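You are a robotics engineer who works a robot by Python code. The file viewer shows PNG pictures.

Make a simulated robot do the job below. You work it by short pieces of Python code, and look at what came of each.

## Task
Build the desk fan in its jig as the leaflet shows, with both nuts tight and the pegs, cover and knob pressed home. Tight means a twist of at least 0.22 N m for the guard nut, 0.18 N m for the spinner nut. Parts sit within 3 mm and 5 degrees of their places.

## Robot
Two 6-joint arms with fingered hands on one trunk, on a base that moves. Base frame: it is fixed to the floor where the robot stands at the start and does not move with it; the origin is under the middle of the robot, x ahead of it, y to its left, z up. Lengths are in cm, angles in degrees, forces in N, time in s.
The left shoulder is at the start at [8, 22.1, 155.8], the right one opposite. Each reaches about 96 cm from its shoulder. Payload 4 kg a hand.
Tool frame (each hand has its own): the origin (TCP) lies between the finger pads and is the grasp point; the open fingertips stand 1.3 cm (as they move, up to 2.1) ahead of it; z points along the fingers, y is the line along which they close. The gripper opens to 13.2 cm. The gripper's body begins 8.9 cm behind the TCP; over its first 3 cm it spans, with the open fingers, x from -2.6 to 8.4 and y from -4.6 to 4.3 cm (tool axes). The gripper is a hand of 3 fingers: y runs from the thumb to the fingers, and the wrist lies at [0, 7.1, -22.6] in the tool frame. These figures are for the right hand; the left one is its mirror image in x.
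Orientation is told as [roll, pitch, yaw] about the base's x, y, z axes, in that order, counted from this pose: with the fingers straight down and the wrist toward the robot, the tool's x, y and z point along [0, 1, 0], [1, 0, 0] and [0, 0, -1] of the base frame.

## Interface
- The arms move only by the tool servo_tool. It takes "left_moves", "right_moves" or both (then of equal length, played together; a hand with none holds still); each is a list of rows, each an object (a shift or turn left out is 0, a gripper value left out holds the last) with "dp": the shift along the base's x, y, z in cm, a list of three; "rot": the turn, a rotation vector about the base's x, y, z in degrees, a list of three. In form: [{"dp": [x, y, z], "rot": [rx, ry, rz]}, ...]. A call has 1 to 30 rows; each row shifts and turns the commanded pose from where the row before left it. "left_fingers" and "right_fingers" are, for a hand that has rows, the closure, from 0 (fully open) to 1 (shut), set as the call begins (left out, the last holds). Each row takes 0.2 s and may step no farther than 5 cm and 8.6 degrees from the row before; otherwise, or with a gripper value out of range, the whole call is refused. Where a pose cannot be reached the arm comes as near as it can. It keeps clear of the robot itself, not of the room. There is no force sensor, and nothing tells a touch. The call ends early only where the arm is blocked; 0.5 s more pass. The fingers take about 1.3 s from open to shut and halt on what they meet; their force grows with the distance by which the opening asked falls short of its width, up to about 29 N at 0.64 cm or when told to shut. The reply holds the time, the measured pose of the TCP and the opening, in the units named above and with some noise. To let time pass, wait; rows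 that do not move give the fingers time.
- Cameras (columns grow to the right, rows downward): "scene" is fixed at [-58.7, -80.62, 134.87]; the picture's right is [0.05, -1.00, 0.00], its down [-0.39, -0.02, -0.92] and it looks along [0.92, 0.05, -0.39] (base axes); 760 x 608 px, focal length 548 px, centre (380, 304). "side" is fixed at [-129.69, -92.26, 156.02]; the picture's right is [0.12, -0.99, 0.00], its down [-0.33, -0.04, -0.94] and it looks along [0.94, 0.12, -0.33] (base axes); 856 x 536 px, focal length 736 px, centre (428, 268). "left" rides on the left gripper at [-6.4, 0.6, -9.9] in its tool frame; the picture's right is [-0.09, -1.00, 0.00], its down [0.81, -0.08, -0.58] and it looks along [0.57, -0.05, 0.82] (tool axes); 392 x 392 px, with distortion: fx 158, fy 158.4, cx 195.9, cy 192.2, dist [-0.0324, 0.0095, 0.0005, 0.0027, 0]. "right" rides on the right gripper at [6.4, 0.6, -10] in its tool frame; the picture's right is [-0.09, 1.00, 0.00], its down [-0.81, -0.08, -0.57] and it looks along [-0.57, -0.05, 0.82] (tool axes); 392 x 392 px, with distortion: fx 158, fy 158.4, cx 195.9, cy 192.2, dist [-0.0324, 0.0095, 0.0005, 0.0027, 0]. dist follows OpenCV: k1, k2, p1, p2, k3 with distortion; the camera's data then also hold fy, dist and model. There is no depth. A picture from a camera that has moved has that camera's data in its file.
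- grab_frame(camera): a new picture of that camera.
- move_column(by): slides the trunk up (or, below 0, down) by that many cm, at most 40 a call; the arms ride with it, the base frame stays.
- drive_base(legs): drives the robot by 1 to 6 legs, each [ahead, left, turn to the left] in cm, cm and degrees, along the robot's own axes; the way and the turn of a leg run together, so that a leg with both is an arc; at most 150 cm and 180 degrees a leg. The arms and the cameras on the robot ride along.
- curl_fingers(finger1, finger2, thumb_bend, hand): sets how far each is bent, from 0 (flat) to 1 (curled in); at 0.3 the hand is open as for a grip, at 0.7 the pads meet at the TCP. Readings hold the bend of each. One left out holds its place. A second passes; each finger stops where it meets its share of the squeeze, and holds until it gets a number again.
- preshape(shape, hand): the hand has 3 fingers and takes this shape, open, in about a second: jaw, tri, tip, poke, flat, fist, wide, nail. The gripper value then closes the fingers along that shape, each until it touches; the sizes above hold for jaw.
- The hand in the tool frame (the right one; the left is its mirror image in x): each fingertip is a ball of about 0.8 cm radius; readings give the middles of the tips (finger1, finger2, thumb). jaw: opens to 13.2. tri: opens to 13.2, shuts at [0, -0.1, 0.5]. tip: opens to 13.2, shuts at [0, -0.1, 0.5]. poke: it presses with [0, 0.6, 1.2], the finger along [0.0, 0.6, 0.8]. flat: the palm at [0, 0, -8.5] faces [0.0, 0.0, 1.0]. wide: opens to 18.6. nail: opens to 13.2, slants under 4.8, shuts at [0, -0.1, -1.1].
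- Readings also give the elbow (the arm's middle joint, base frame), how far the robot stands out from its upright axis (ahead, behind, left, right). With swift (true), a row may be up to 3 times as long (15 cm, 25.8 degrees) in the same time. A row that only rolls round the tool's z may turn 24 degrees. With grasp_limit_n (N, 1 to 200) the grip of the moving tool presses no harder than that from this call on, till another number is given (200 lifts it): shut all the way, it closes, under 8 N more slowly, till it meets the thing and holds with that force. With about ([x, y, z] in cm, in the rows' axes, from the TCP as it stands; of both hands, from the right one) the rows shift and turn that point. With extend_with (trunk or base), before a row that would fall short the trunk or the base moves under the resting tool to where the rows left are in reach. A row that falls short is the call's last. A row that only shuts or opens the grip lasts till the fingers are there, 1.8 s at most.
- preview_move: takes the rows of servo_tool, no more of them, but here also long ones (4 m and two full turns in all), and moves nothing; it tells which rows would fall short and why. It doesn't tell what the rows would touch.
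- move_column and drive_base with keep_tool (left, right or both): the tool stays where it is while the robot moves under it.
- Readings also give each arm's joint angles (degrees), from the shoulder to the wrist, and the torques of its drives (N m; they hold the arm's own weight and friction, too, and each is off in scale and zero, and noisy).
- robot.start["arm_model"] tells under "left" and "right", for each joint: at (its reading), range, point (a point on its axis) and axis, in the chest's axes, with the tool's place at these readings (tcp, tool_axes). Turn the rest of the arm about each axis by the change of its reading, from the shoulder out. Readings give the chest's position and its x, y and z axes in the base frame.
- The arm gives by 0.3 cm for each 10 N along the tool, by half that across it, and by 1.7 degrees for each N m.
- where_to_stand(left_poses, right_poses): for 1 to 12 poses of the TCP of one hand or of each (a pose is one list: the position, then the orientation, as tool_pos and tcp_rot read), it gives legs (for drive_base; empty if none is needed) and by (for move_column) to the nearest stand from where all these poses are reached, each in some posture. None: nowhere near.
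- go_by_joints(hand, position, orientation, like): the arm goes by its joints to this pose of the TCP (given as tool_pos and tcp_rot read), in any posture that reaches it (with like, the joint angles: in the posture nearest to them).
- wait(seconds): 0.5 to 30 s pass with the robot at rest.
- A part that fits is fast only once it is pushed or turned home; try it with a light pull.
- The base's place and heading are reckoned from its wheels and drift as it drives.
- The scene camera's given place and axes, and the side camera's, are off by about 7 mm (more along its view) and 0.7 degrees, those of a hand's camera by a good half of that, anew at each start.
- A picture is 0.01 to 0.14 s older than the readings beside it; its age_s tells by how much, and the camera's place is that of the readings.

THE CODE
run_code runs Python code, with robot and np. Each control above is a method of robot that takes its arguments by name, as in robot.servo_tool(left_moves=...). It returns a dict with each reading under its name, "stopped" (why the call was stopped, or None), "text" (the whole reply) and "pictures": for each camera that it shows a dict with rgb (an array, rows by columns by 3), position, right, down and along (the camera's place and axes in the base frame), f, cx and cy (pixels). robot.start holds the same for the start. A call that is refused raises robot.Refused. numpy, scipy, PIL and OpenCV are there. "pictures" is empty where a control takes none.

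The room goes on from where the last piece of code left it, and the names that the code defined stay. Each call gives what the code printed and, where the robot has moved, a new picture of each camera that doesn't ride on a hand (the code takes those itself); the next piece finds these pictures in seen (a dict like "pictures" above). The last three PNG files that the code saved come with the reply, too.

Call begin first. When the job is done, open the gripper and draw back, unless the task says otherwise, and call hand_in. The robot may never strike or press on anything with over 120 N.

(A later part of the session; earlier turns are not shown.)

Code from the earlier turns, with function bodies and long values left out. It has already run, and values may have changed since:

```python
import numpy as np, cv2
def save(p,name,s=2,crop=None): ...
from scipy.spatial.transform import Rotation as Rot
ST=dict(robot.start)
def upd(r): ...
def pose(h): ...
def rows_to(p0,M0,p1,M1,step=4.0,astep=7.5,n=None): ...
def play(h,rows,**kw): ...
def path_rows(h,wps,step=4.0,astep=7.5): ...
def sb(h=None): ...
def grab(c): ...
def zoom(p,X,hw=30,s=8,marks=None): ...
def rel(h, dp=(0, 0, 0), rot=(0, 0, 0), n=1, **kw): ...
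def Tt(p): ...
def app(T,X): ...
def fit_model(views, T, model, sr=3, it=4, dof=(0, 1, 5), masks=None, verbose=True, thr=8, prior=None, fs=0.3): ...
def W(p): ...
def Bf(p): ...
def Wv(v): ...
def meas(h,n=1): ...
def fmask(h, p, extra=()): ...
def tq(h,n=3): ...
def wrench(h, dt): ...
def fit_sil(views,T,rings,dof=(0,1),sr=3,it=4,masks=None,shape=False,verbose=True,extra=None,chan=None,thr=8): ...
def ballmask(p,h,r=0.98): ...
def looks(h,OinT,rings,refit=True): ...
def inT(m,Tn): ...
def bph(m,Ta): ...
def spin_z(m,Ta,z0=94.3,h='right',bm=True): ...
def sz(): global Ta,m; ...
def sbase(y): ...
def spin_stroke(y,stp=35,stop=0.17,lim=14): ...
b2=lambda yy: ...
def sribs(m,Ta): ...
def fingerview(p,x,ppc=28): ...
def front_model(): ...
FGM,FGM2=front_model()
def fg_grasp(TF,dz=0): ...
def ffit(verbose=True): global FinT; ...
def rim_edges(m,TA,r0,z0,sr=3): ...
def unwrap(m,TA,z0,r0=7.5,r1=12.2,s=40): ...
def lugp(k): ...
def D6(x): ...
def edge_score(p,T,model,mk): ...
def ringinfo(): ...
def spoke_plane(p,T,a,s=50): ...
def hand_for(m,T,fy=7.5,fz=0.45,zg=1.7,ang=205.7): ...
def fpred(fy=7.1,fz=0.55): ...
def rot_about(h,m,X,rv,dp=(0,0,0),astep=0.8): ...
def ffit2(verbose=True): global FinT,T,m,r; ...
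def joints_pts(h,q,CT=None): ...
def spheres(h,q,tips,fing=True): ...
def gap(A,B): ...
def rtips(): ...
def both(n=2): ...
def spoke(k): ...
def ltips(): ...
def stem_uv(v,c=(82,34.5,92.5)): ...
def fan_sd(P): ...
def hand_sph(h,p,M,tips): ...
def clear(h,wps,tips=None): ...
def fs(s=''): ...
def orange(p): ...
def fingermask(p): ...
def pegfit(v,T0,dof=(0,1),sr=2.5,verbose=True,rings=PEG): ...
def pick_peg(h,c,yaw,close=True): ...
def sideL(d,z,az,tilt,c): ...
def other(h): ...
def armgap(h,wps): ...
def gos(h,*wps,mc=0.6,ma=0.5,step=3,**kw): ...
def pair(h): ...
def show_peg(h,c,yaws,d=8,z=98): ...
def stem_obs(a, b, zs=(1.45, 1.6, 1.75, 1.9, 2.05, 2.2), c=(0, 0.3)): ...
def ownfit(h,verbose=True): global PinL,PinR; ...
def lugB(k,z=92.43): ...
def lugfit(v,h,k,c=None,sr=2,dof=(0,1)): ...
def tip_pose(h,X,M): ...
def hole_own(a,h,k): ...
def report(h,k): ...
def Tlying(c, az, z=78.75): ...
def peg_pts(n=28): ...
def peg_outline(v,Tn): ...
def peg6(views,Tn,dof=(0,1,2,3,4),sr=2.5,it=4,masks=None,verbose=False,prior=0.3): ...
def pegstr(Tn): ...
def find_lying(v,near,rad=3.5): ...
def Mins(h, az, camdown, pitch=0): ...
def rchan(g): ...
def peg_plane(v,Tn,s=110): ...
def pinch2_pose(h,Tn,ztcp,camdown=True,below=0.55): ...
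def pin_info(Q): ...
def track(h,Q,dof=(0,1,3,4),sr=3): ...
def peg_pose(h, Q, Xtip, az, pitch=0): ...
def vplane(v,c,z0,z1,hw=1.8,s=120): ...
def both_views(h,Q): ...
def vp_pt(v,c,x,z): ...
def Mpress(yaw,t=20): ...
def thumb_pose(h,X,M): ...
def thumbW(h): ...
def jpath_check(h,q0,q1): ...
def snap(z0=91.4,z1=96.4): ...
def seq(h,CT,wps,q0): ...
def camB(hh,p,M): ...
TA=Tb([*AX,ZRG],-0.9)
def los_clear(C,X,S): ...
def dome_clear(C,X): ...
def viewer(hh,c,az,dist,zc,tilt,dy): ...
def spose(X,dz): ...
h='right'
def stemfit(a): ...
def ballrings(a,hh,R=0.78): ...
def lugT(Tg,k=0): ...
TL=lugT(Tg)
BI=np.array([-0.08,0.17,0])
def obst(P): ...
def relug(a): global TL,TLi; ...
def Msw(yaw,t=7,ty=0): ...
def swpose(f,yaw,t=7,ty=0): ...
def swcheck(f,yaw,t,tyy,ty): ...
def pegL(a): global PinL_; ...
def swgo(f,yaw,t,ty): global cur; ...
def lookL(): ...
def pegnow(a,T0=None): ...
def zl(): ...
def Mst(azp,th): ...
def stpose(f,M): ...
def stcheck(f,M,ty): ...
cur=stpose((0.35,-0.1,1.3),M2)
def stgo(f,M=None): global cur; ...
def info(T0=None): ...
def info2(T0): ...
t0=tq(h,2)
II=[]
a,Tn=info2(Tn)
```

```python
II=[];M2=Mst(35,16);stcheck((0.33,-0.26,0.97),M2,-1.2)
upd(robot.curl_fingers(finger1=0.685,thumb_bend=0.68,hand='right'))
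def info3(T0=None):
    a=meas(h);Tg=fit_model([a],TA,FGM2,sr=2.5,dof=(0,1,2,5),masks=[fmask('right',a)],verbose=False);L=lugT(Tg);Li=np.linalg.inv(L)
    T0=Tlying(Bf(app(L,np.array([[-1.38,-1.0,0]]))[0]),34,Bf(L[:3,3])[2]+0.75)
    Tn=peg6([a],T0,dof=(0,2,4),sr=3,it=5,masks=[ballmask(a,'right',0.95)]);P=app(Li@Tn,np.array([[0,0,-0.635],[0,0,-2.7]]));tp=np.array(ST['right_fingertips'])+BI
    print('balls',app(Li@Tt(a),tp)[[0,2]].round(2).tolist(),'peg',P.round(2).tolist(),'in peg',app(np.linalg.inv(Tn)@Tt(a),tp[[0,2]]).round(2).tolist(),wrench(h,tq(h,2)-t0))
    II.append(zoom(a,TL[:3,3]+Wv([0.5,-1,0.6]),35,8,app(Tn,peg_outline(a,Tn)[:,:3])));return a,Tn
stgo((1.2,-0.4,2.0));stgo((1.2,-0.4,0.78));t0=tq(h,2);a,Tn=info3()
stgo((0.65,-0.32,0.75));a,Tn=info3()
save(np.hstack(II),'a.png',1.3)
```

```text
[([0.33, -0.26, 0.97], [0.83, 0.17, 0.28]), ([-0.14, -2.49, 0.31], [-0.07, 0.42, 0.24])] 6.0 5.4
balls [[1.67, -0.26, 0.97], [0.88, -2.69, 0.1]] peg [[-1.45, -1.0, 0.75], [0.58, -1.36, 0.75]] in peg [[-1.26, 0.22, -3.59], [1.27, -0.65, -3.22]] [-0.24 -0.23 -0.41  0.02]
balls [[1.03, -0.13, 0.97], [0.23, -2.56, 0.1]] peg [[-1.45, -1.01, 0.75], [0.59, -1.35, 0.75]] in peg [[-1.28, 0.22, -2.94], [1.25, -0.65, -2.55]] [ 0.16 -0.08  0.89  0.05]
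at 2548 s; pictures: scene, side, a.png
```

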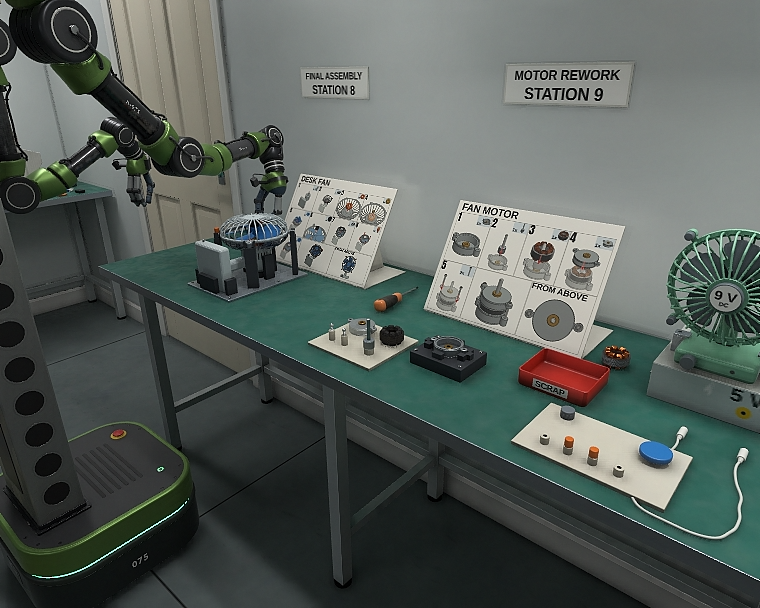

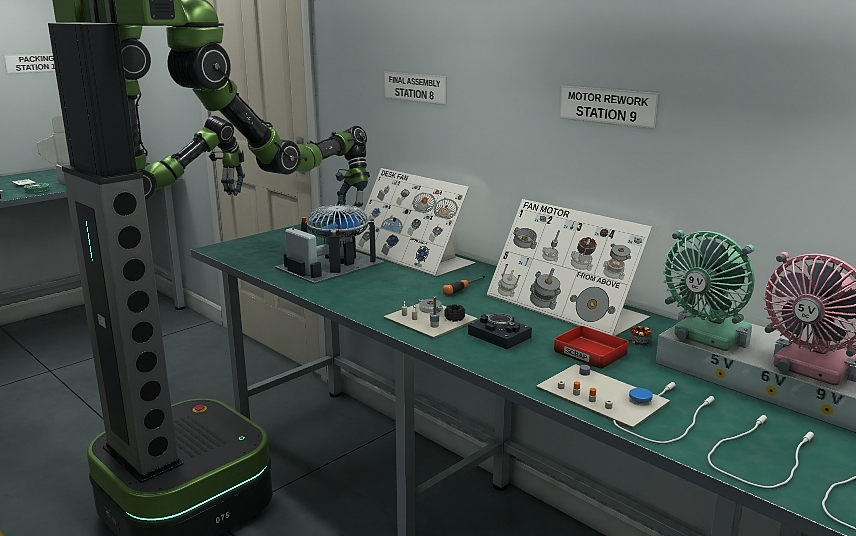

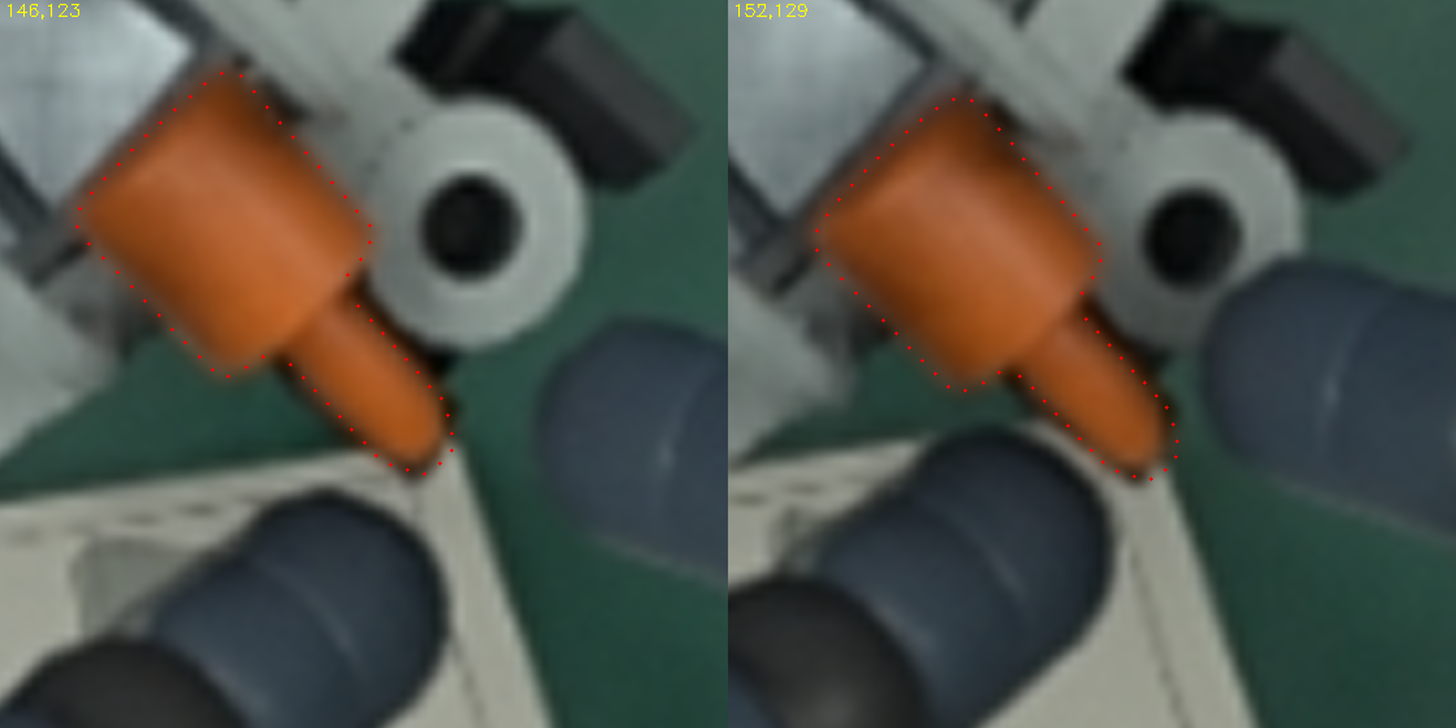

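```python
II=[]
stgo((0.33,-0.27,0.82));a,Tn=info3()
stgo((0.06,-0.22,0.82));a,Tn=info3()
save(np.hstack(II),'a.png',1.3)
```

```text
balls [[0.72, -0.11, 1.02], [-0.08, -2.54, 0.15]] peg [[-1.49, -1.0, 0.75], [0.54, -1.36, 0.75]] in peg [[-1.26, 0.27, -2.66], [1.27, -0.6, -2.29]] [ 0.14 -0.19  0.56  0.  ]
balls [[0.48, -0.08, 1.08], [-0.2, -2.5, 0.31]] peg [[-1.48, -0.98, 0.75], [0.56, -1.24, 0.75]] in peg [[-1.14, 0.33, -2.46], [1.35, -0.44, -2.11]] [0.76 0.16 0.99 0.07]
at 2552 s; pictures: scene, side, a.png
```

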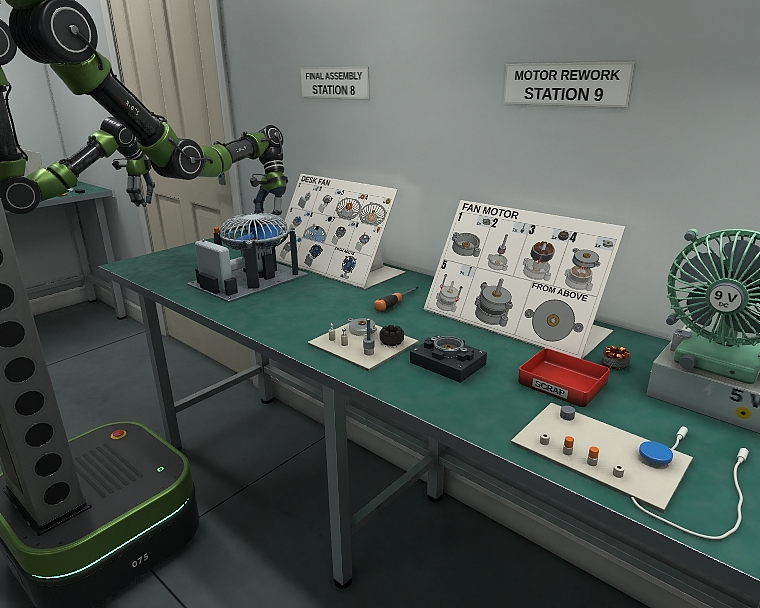

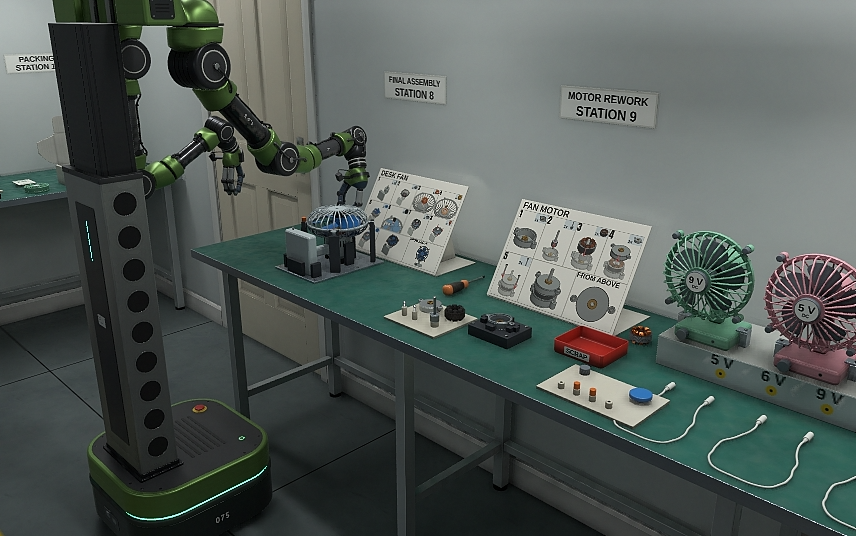

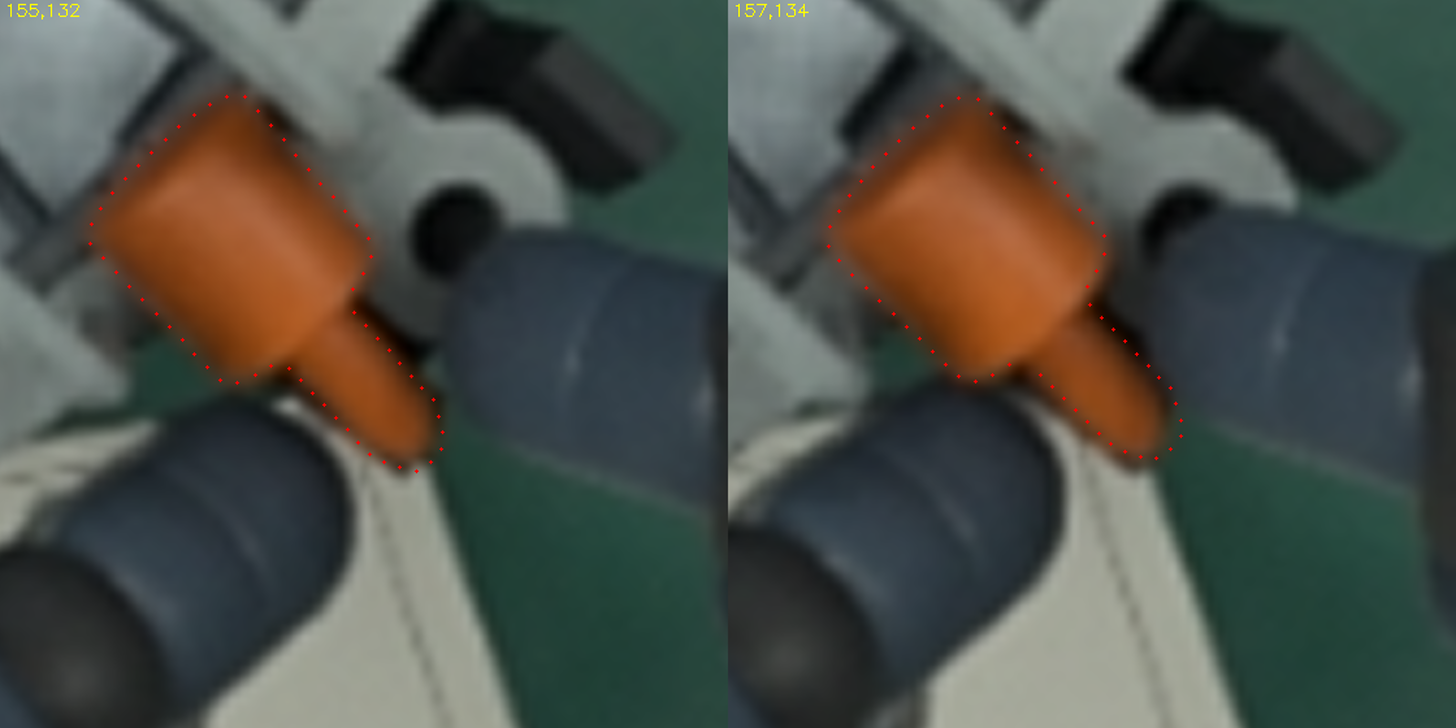

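```python
II=[]
upd(robot.curl_fingers(finger1=0.692,thumb_bend=0.692,hand='right'))
stgo((-0.02,-0.24,0.84));a,Tn=info3();print(ST['right_fingertips'])
save(np.hstack(II),'a.png',1.5)
```

```text
balls [[0.36, -0.21, 0.95], [-0.19, -2.46, 0.27]] peg [[-1.47, -1.05, 0.75], [0.52, -1.59, 0.75]] in peg [[-1.3, 0.2, -2.17], [1.02, -0.48, -2.25]] [1.68 0.02 1.59 0.02]
[[1.18, 1.02, 0.52], [-1.17, 2.9, 0.58], [-0.04, -0.99, 0.36]]
at 2556 s; pictures: scene, side, a.png
```

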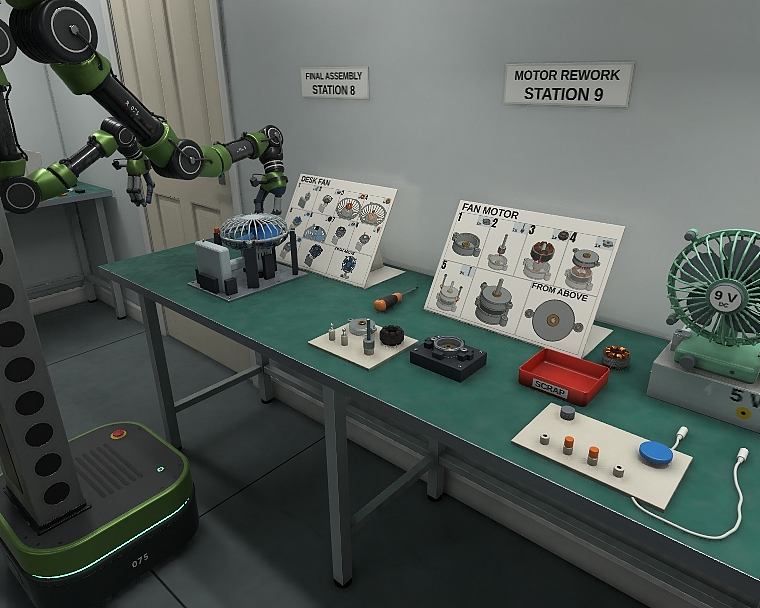

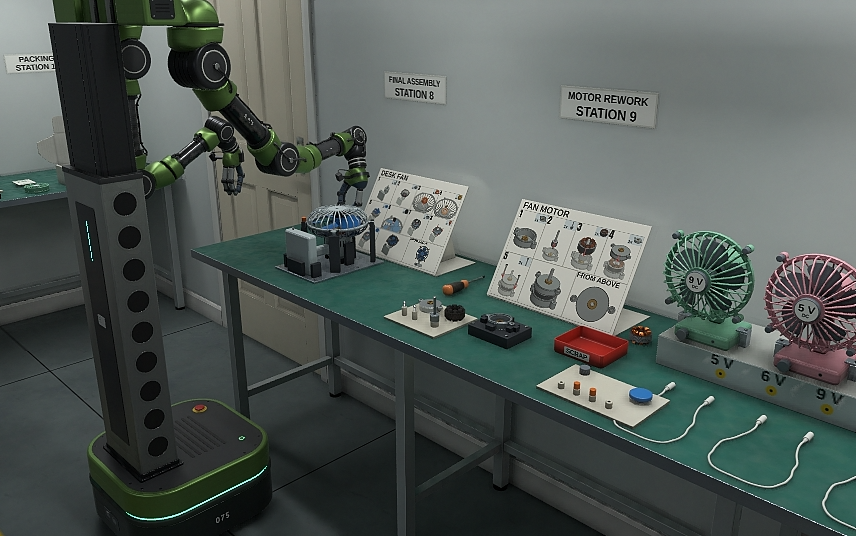

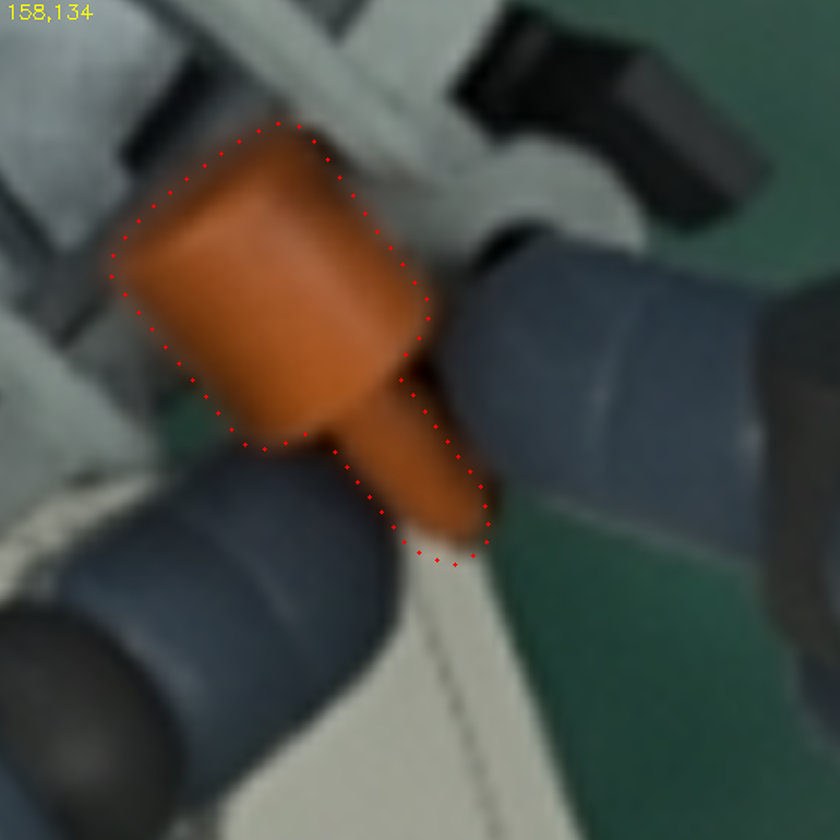

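```python
II=[];Xz=TL[:3,3]+Wv([0.5,-1,0.6]);Xt=app(np.linalg.inv(Tt(a)),Xz[None])[0]
upd(robot.curl_fingers(finger1=0.705,thumb_bend=0.699,hand='right'));a=grab(h);II.append(zoom(a,app(Tt(a),Xt[None])[0],35,8));print(ST['right_fingertips'])
er=np.array([np.cos(np.radians(37)),np.sin(np.radians(37)),0])
play(h,[{'dp':Wv(d).tolist()} for d in(0.08*er+[0,0,0.25],0.1*er+[0,0,0.3],0.25*er+[0,0,0.15])]);a=grab(h);II.append(zoom(a,app(Tt(a),Xt[None])[0],35,8));print(ST['t'],ST['right_fingertips'])
save(np.hstack(II),'a.png',1.3)
```

```text
[[1.23, 0.84, 0.48], [-1.17, 2.9, 0.58], [0.02, -1.14, 0.4]]
2558.5 [[1.23, 0.84, 0.48], [-1.17, 2.9, 0.58], [0.02, -1.14, 0.4]]
at 2558 s; pictures: scene, side, a.png
```

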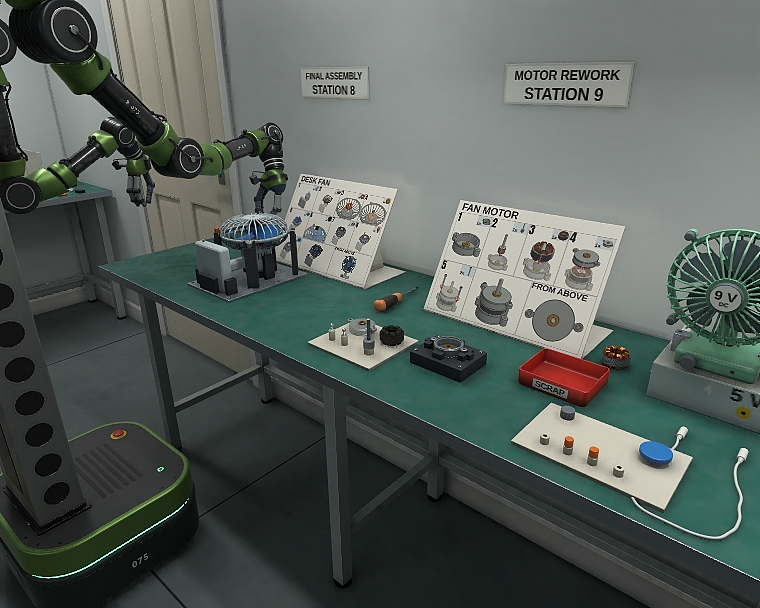

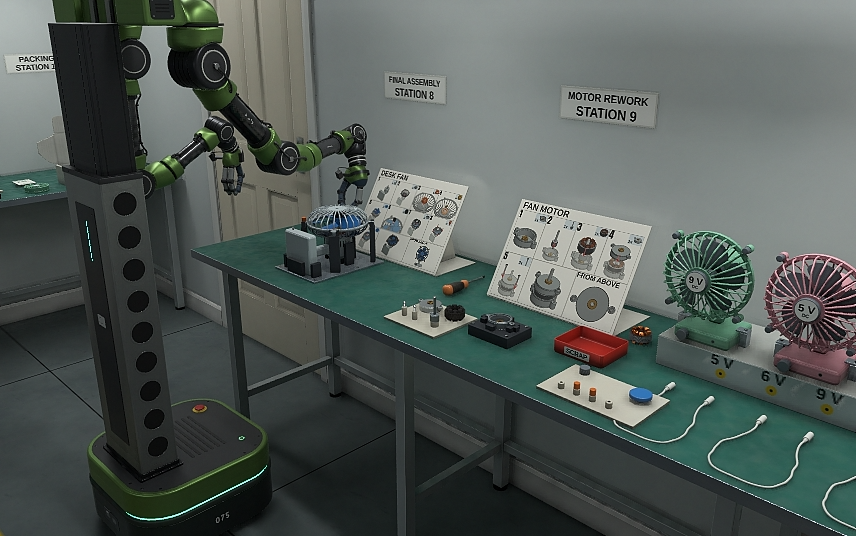

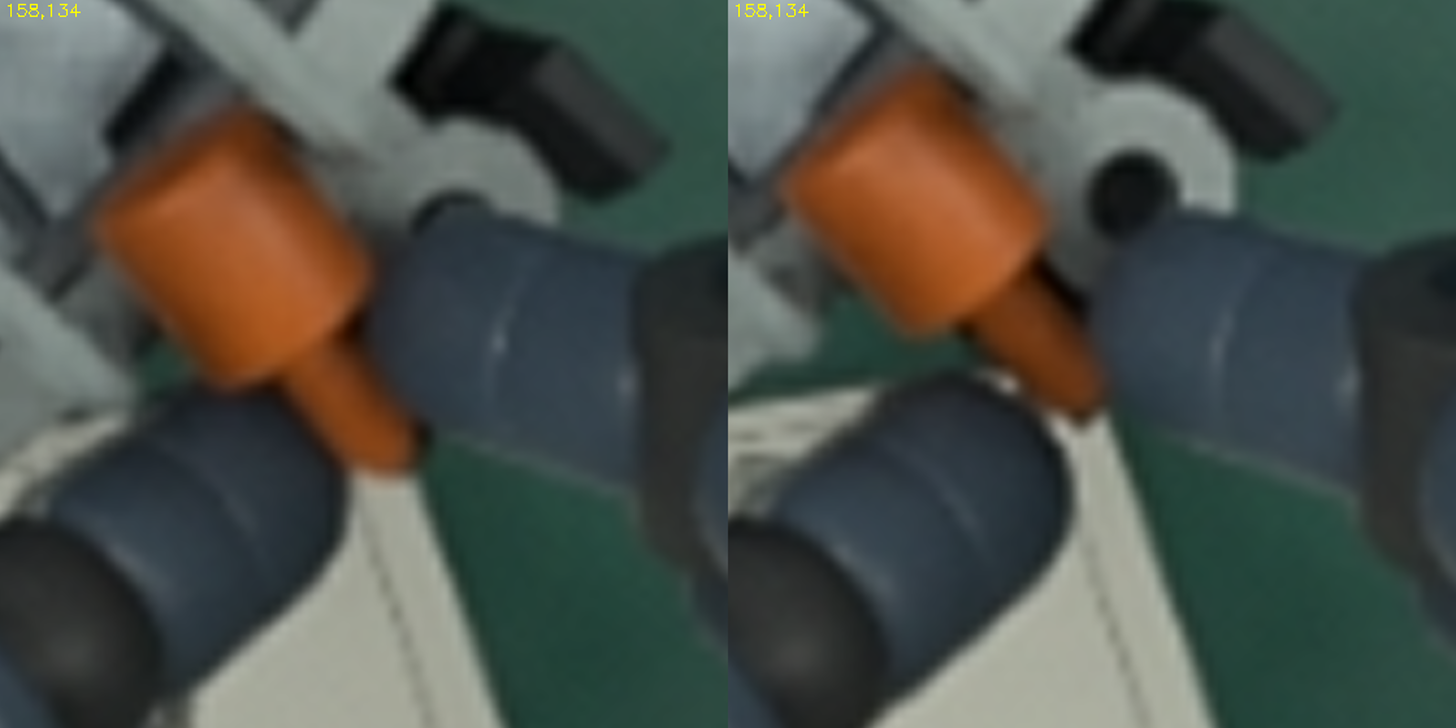

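```python
II=[]
cur=(cur[0]+Wv(0.43*er+[0,0,0.7]),cur[1])
upd(robot.curl_fingers(finger1=0.682,thumb_bend=0.683,hand='right'))
def Mlean(azp,th,ln): return Rot.from_rotvec(ln*Wv([-np.sin(np.radians(azp))*np.cos(np.radians(th)),np.cos(np.radians(azp))*np.cos(np.radians(th)),np.sin(np.radians(th))]),degrees=True).as_matrix()@Mst(azp,th)
for azp,th,ln in[(35,14,0),(37,14,5),(37,14,9),(39,14,6)]: stcheck((0.2,-0.3,0.97),Mlean(azp,th,ln),-1.1)
M2=Mlean(38,14,6)
w_=stpose((0.8,-0.3,1.5),M2);play(h,rows_to(*cur,*w_,n=5));cur=w_
stgo((0.8,-0.32,0.8));t0=tq(h,2);a,Tn=info3()
stgo((0.35,-0.27,0.8));a,Tn=info3();print(ST['right_fingertips'])
save(np.hstack(II),'a.png',1.3)
```

```text
[([0.2, -0.3, 0.97], [0.71, 0.17, 0.25]), ([-0.21, -2.48, 0.41], [-0.1, 0.41, 0.23])] 6.0 5.4
[([0.2, -0.3, 0.97], [0.71, 0.17, 0.25]), ([-0.13, -2.5, 0.42], [0.24, 0.53, 0.25])] 7.0 5.4
[([0.2, -0.3, 0.97], [0.71, 0.17, 0.25]), ([-0.13, -2.5, 0.42], [0.39, 0.53, 0.25])] 7.0 4.7
[([0.2, -0.3, 0.97], [0.71, 0.17, 0.25]), ([-0.06, -2.51, 0.42], [0.44, 0.6, 0.26])] 8.0 5.1
balls [[1.12, -0.18, 1.01], [0.53, -2.7, 0.29]] peg [[-1.47, -1.01, 0.75], [0.55, -1.41, 0.75]] in peg [[-1.31, 0.26, -3.02], [1.27, -0.46, -2.93]] [ 0.02 -0.45  0.3   0.04]
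balls [[0.77, -0.12, 0.97], [0.2, -2.64, 0.24]] peg [[-1.44, -1.0, 0.75], [0.59, -1.37, 0.75]] in peg [[-1.26, 0.22, -2.65], [1.32, -0.51, -2.55]] [-0.06 -0.29  0.24  0.03]
[[1.2, 1.14, 0.49], [-1.17, 2.9, 0.58], [-0.05, -1.24, 0.5]]
at 2568 s; pictures: scene, side, a.png
```

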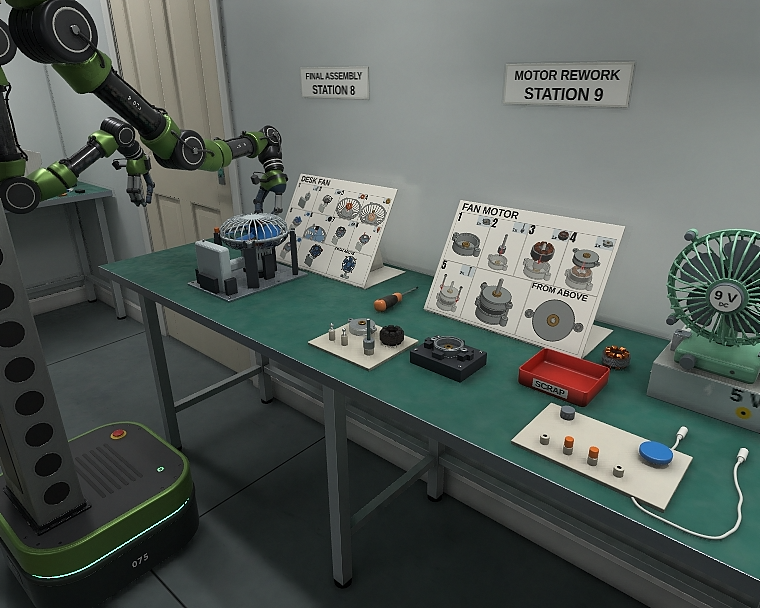

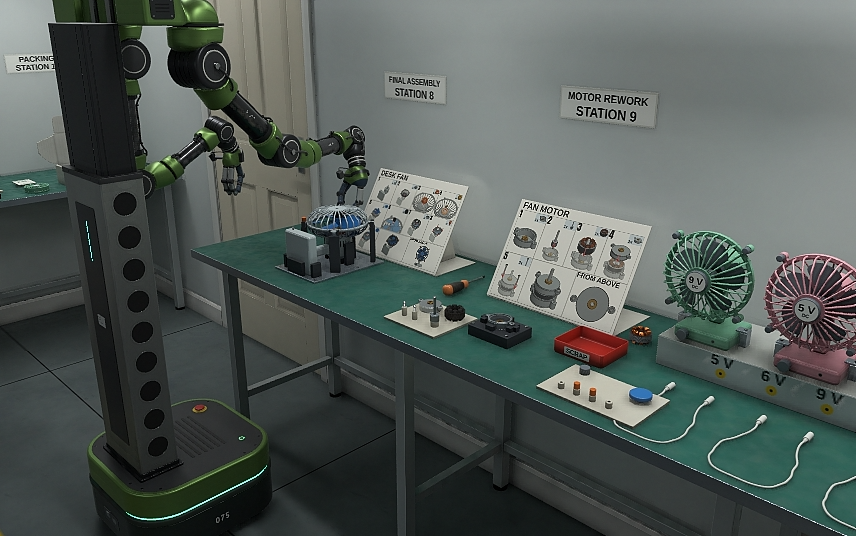

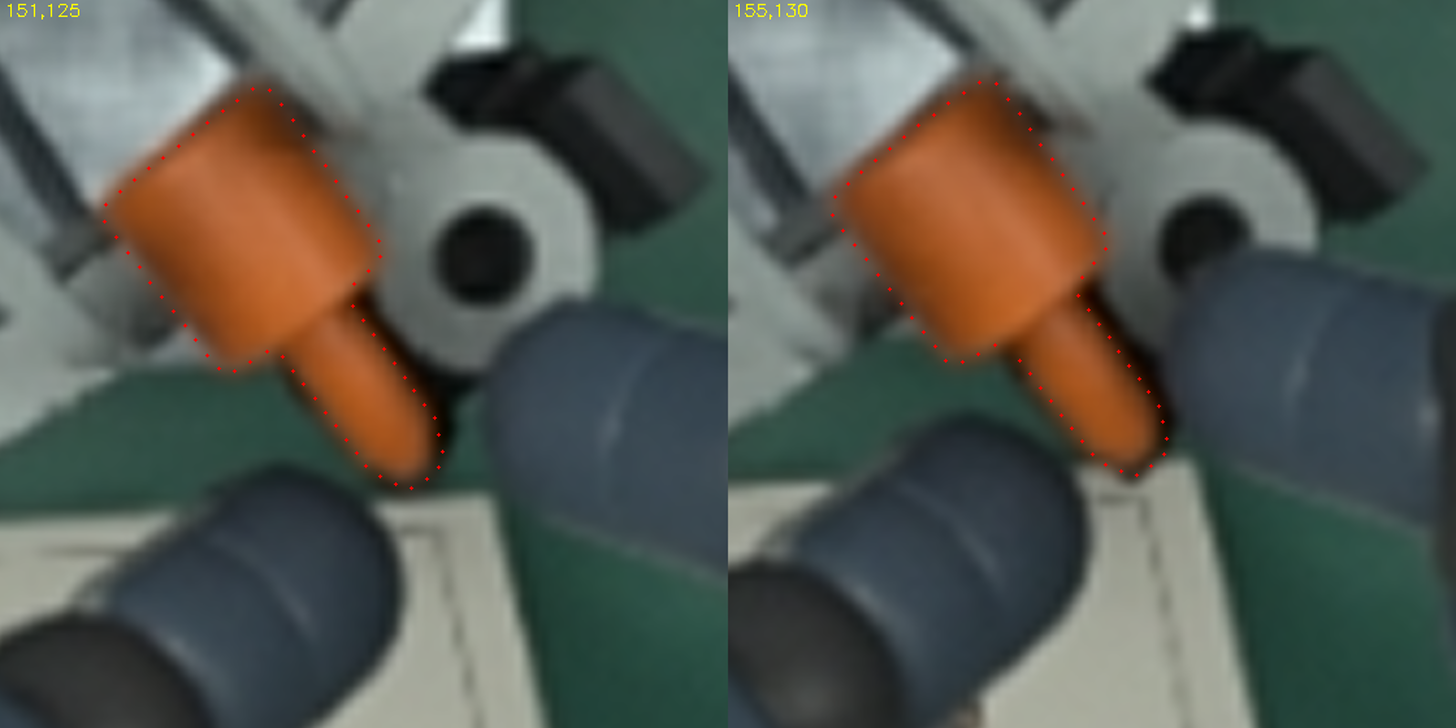

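```python
II=[]
stgo((-0.07,-0.22,0.83));a,Tn=info3()
Xt=app(np.linalg.inv(Tt(a)),Xz[None])[0]
upd(robot.curl_fingers(finger1=0.708,thumb_bend=0.703,hand='right'));a=grab(h);II.append(zoom(a,app(Tt(a),Xt[None])[0],35,8));print(ST['right_fingertips'],ST['right_bend'])
save(np.hstack(II),'a.png',1.3)
```

```text
balls [[0.2, -0.06, 1.01], [-0.25, -2.48, 0.31]] peg [[-1.44, -1.0, 0.75], [0.6, -1.32, 0.75]] in peg [[-1.18, 0.26, -2.11], [1.27, -0.44, -2.04]] [-0.04 -0.05  0.41  0.06]
[[1.22, 0.75, 0.47], [-1.17, 2.9, 0.58], [0.03, -1.07, 0.45]] [0.7, 0.57, 0.69]
at 2572 s; pictures: scene, side, a.png
```

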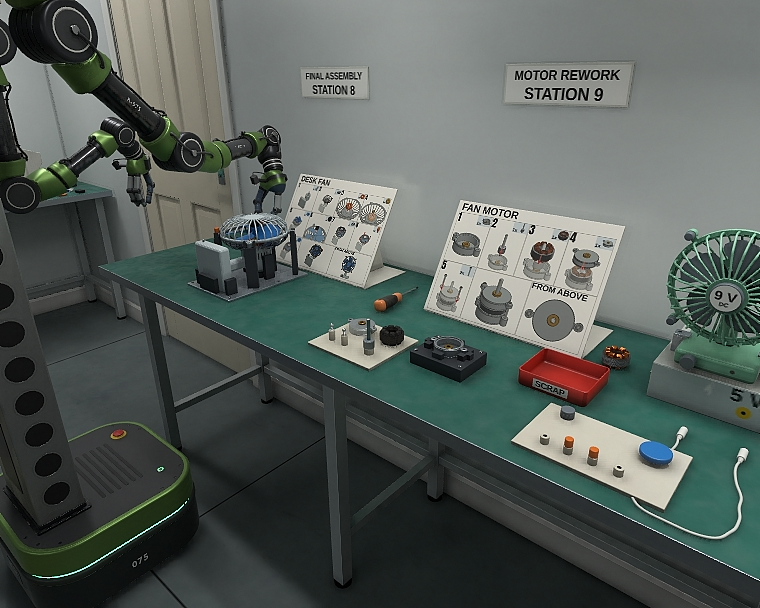

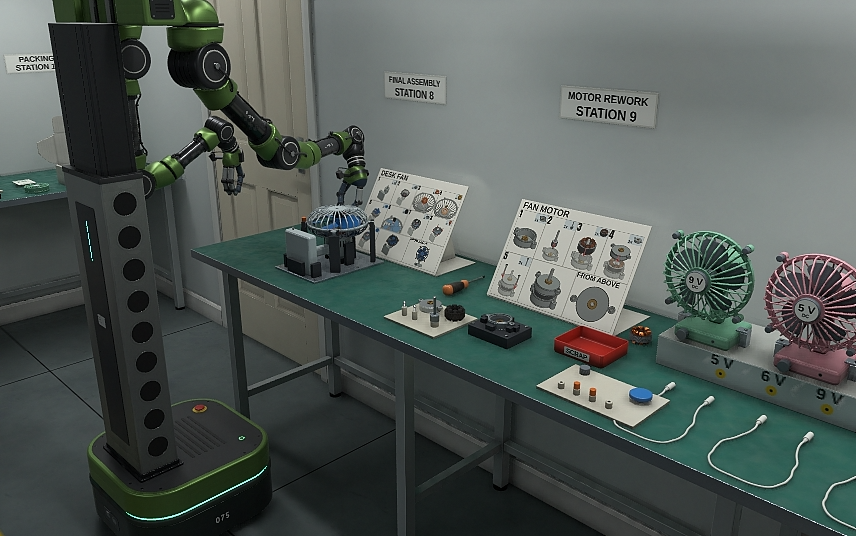

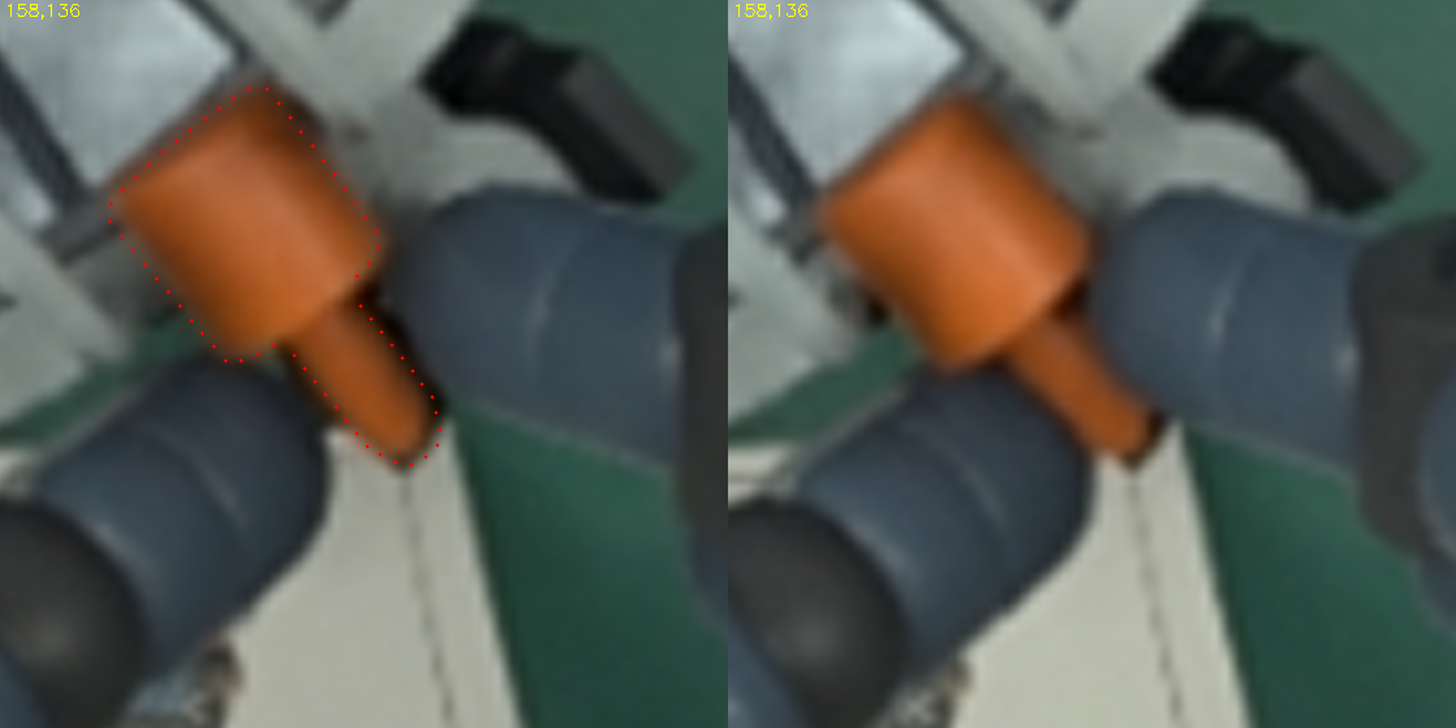

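```python
II=II[-1:]
play(h,[{'dp':Wv(d).tolist()} for d in(0.05*er+[0,0,0.25],0.1*er+[0,0,0.3],0.25*er+[0,0,0.15])]);a=grab(h);II.append(zoom(a,app(Tt(a),Xt[None])[0],35,8));print(ST['t'],ST['right_fingertips'])
save(np.hstack(II),'a.png',1.3)
```

```text
2573.7 [[1.13, 0.89, 0.67], [-1.17, 2.9, 0.58], [0.0, -0.83, 0.32]]
at 2574 s; pictures: scene, side, a.png
```

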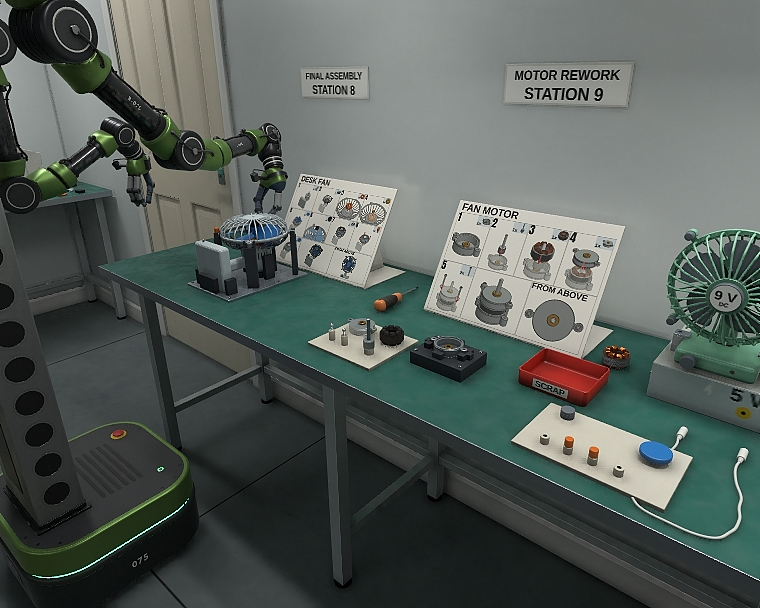

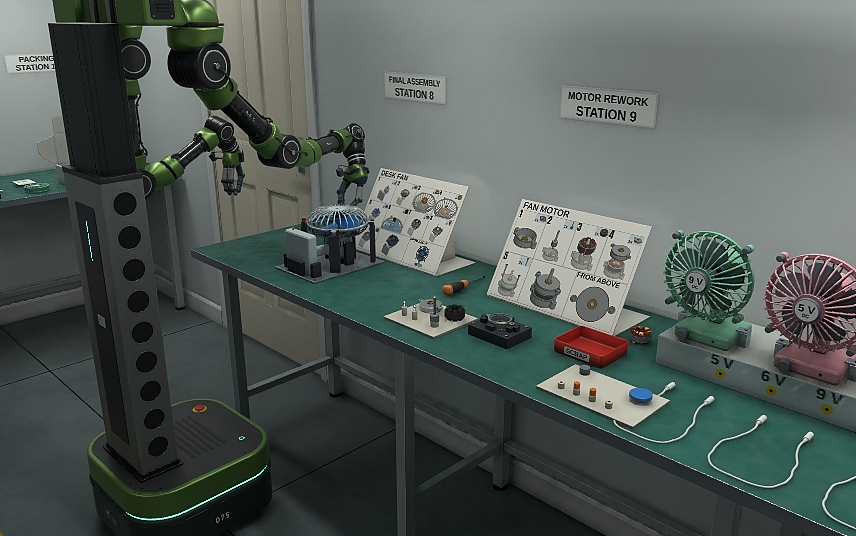

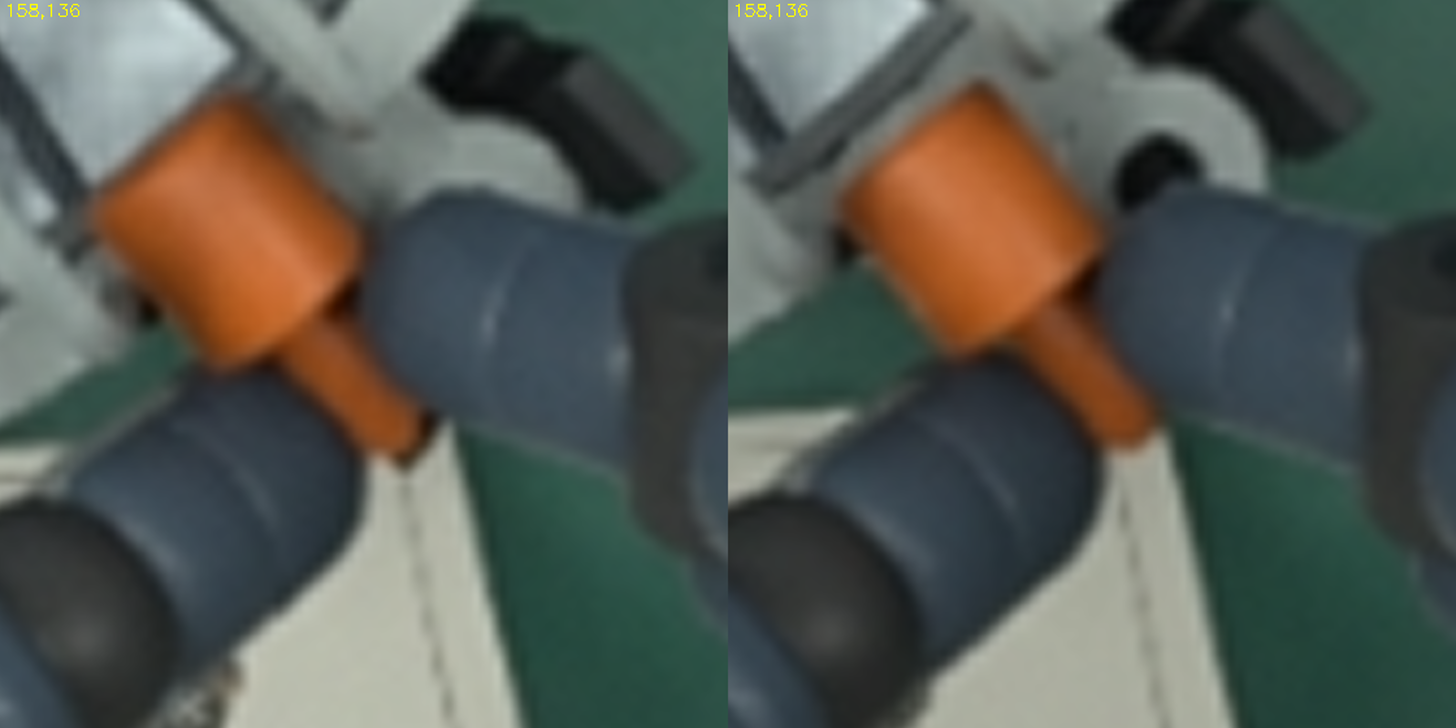

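```python
p,M=pose(h);M3=Mst(68,0)
wr=[(p+Wv(1.3*er+[0,0,0.35]),M),(p+Wv(2.8*er+[0,0,0.7]),M)]
play(h,path_rows(h,wr,0.7,5))
wr=[(W([107.5,45,94.5]),Mst(50,8)),(W([103,52,85]),M3),(W([100.5,53,80.2]),M3)]
play(h,path_rows(h,wr,3,6));a=grab(h);sb(h);print(ST['right_fingertips'])
save(np.hstack([cv2.resize(a['rgb'],(700,700)),zoom(a,app(Tt(a),Xt[None])[0],35,10)]),'a.png',1)
```

```text
right t 2578.5 B [100.586  52.847  80.187] rpy [  1.5    -1.9   124.093] open 0.59 q [-33.9  29.3  50.9 -38.4 -83.  -84.9]
[[1.22, 0.77, 0.46], [-1.17, 2.9, 0.58], [-0.06, -0.8, 0.43]]
at 2578 s; pictures: scene, side, a.png
```

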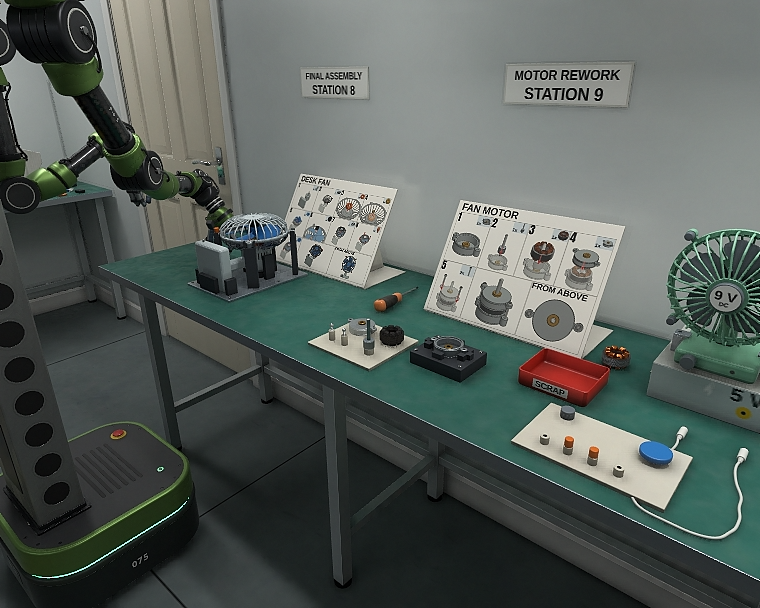

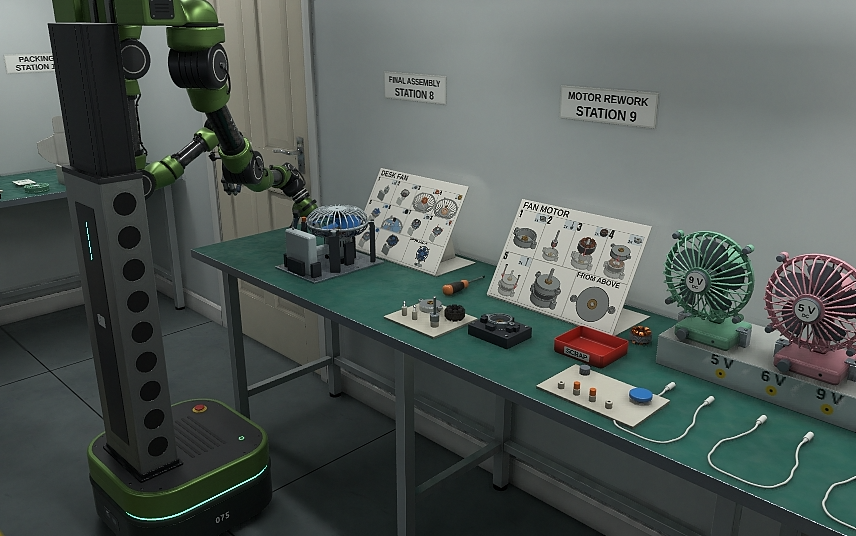

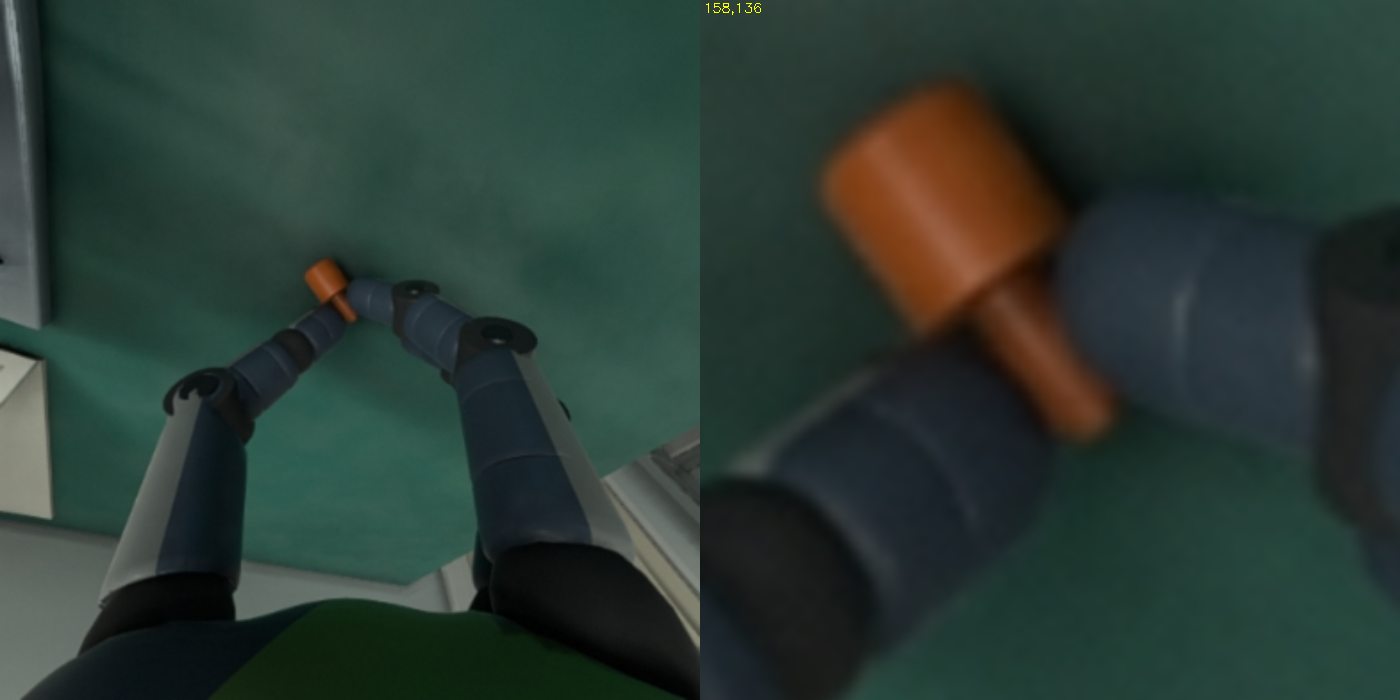

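```python
play(h,[{'dp':[0,0,-0.35]},{'dp':[0,0,-0.25]}]);sb(h)
upd(robot.curl_fingers(finger1=0.66,thumb_bend=0.66,hand='right'));a=meas(h)
i1=zoom(a,app(Tt(a),Xt[None])[0],35,10)
rel(h,(0,0,4),n=4);a=meas(h);TA_=find_lying(a,[100,51.5])
save(np.hstack([i1,zoom(a,TA_[:3,3],35,10,app(TA_,peg_outline(a,TA_)[:,:3]))]),'a.png',1)
```

```text
right t 2579.4 B [100.576  52.905  79.687] rpy [  1.5    -1.9   124.093] open 0.62 q [-33.9  29.8  49.  -38.5 -82.  -84. ]
peg head centre [99.52 51.45 78.75] stem az 64.7 el 0.0 n 64 med 0.23
at 2583 s; pictures: scene, side, a.png
```

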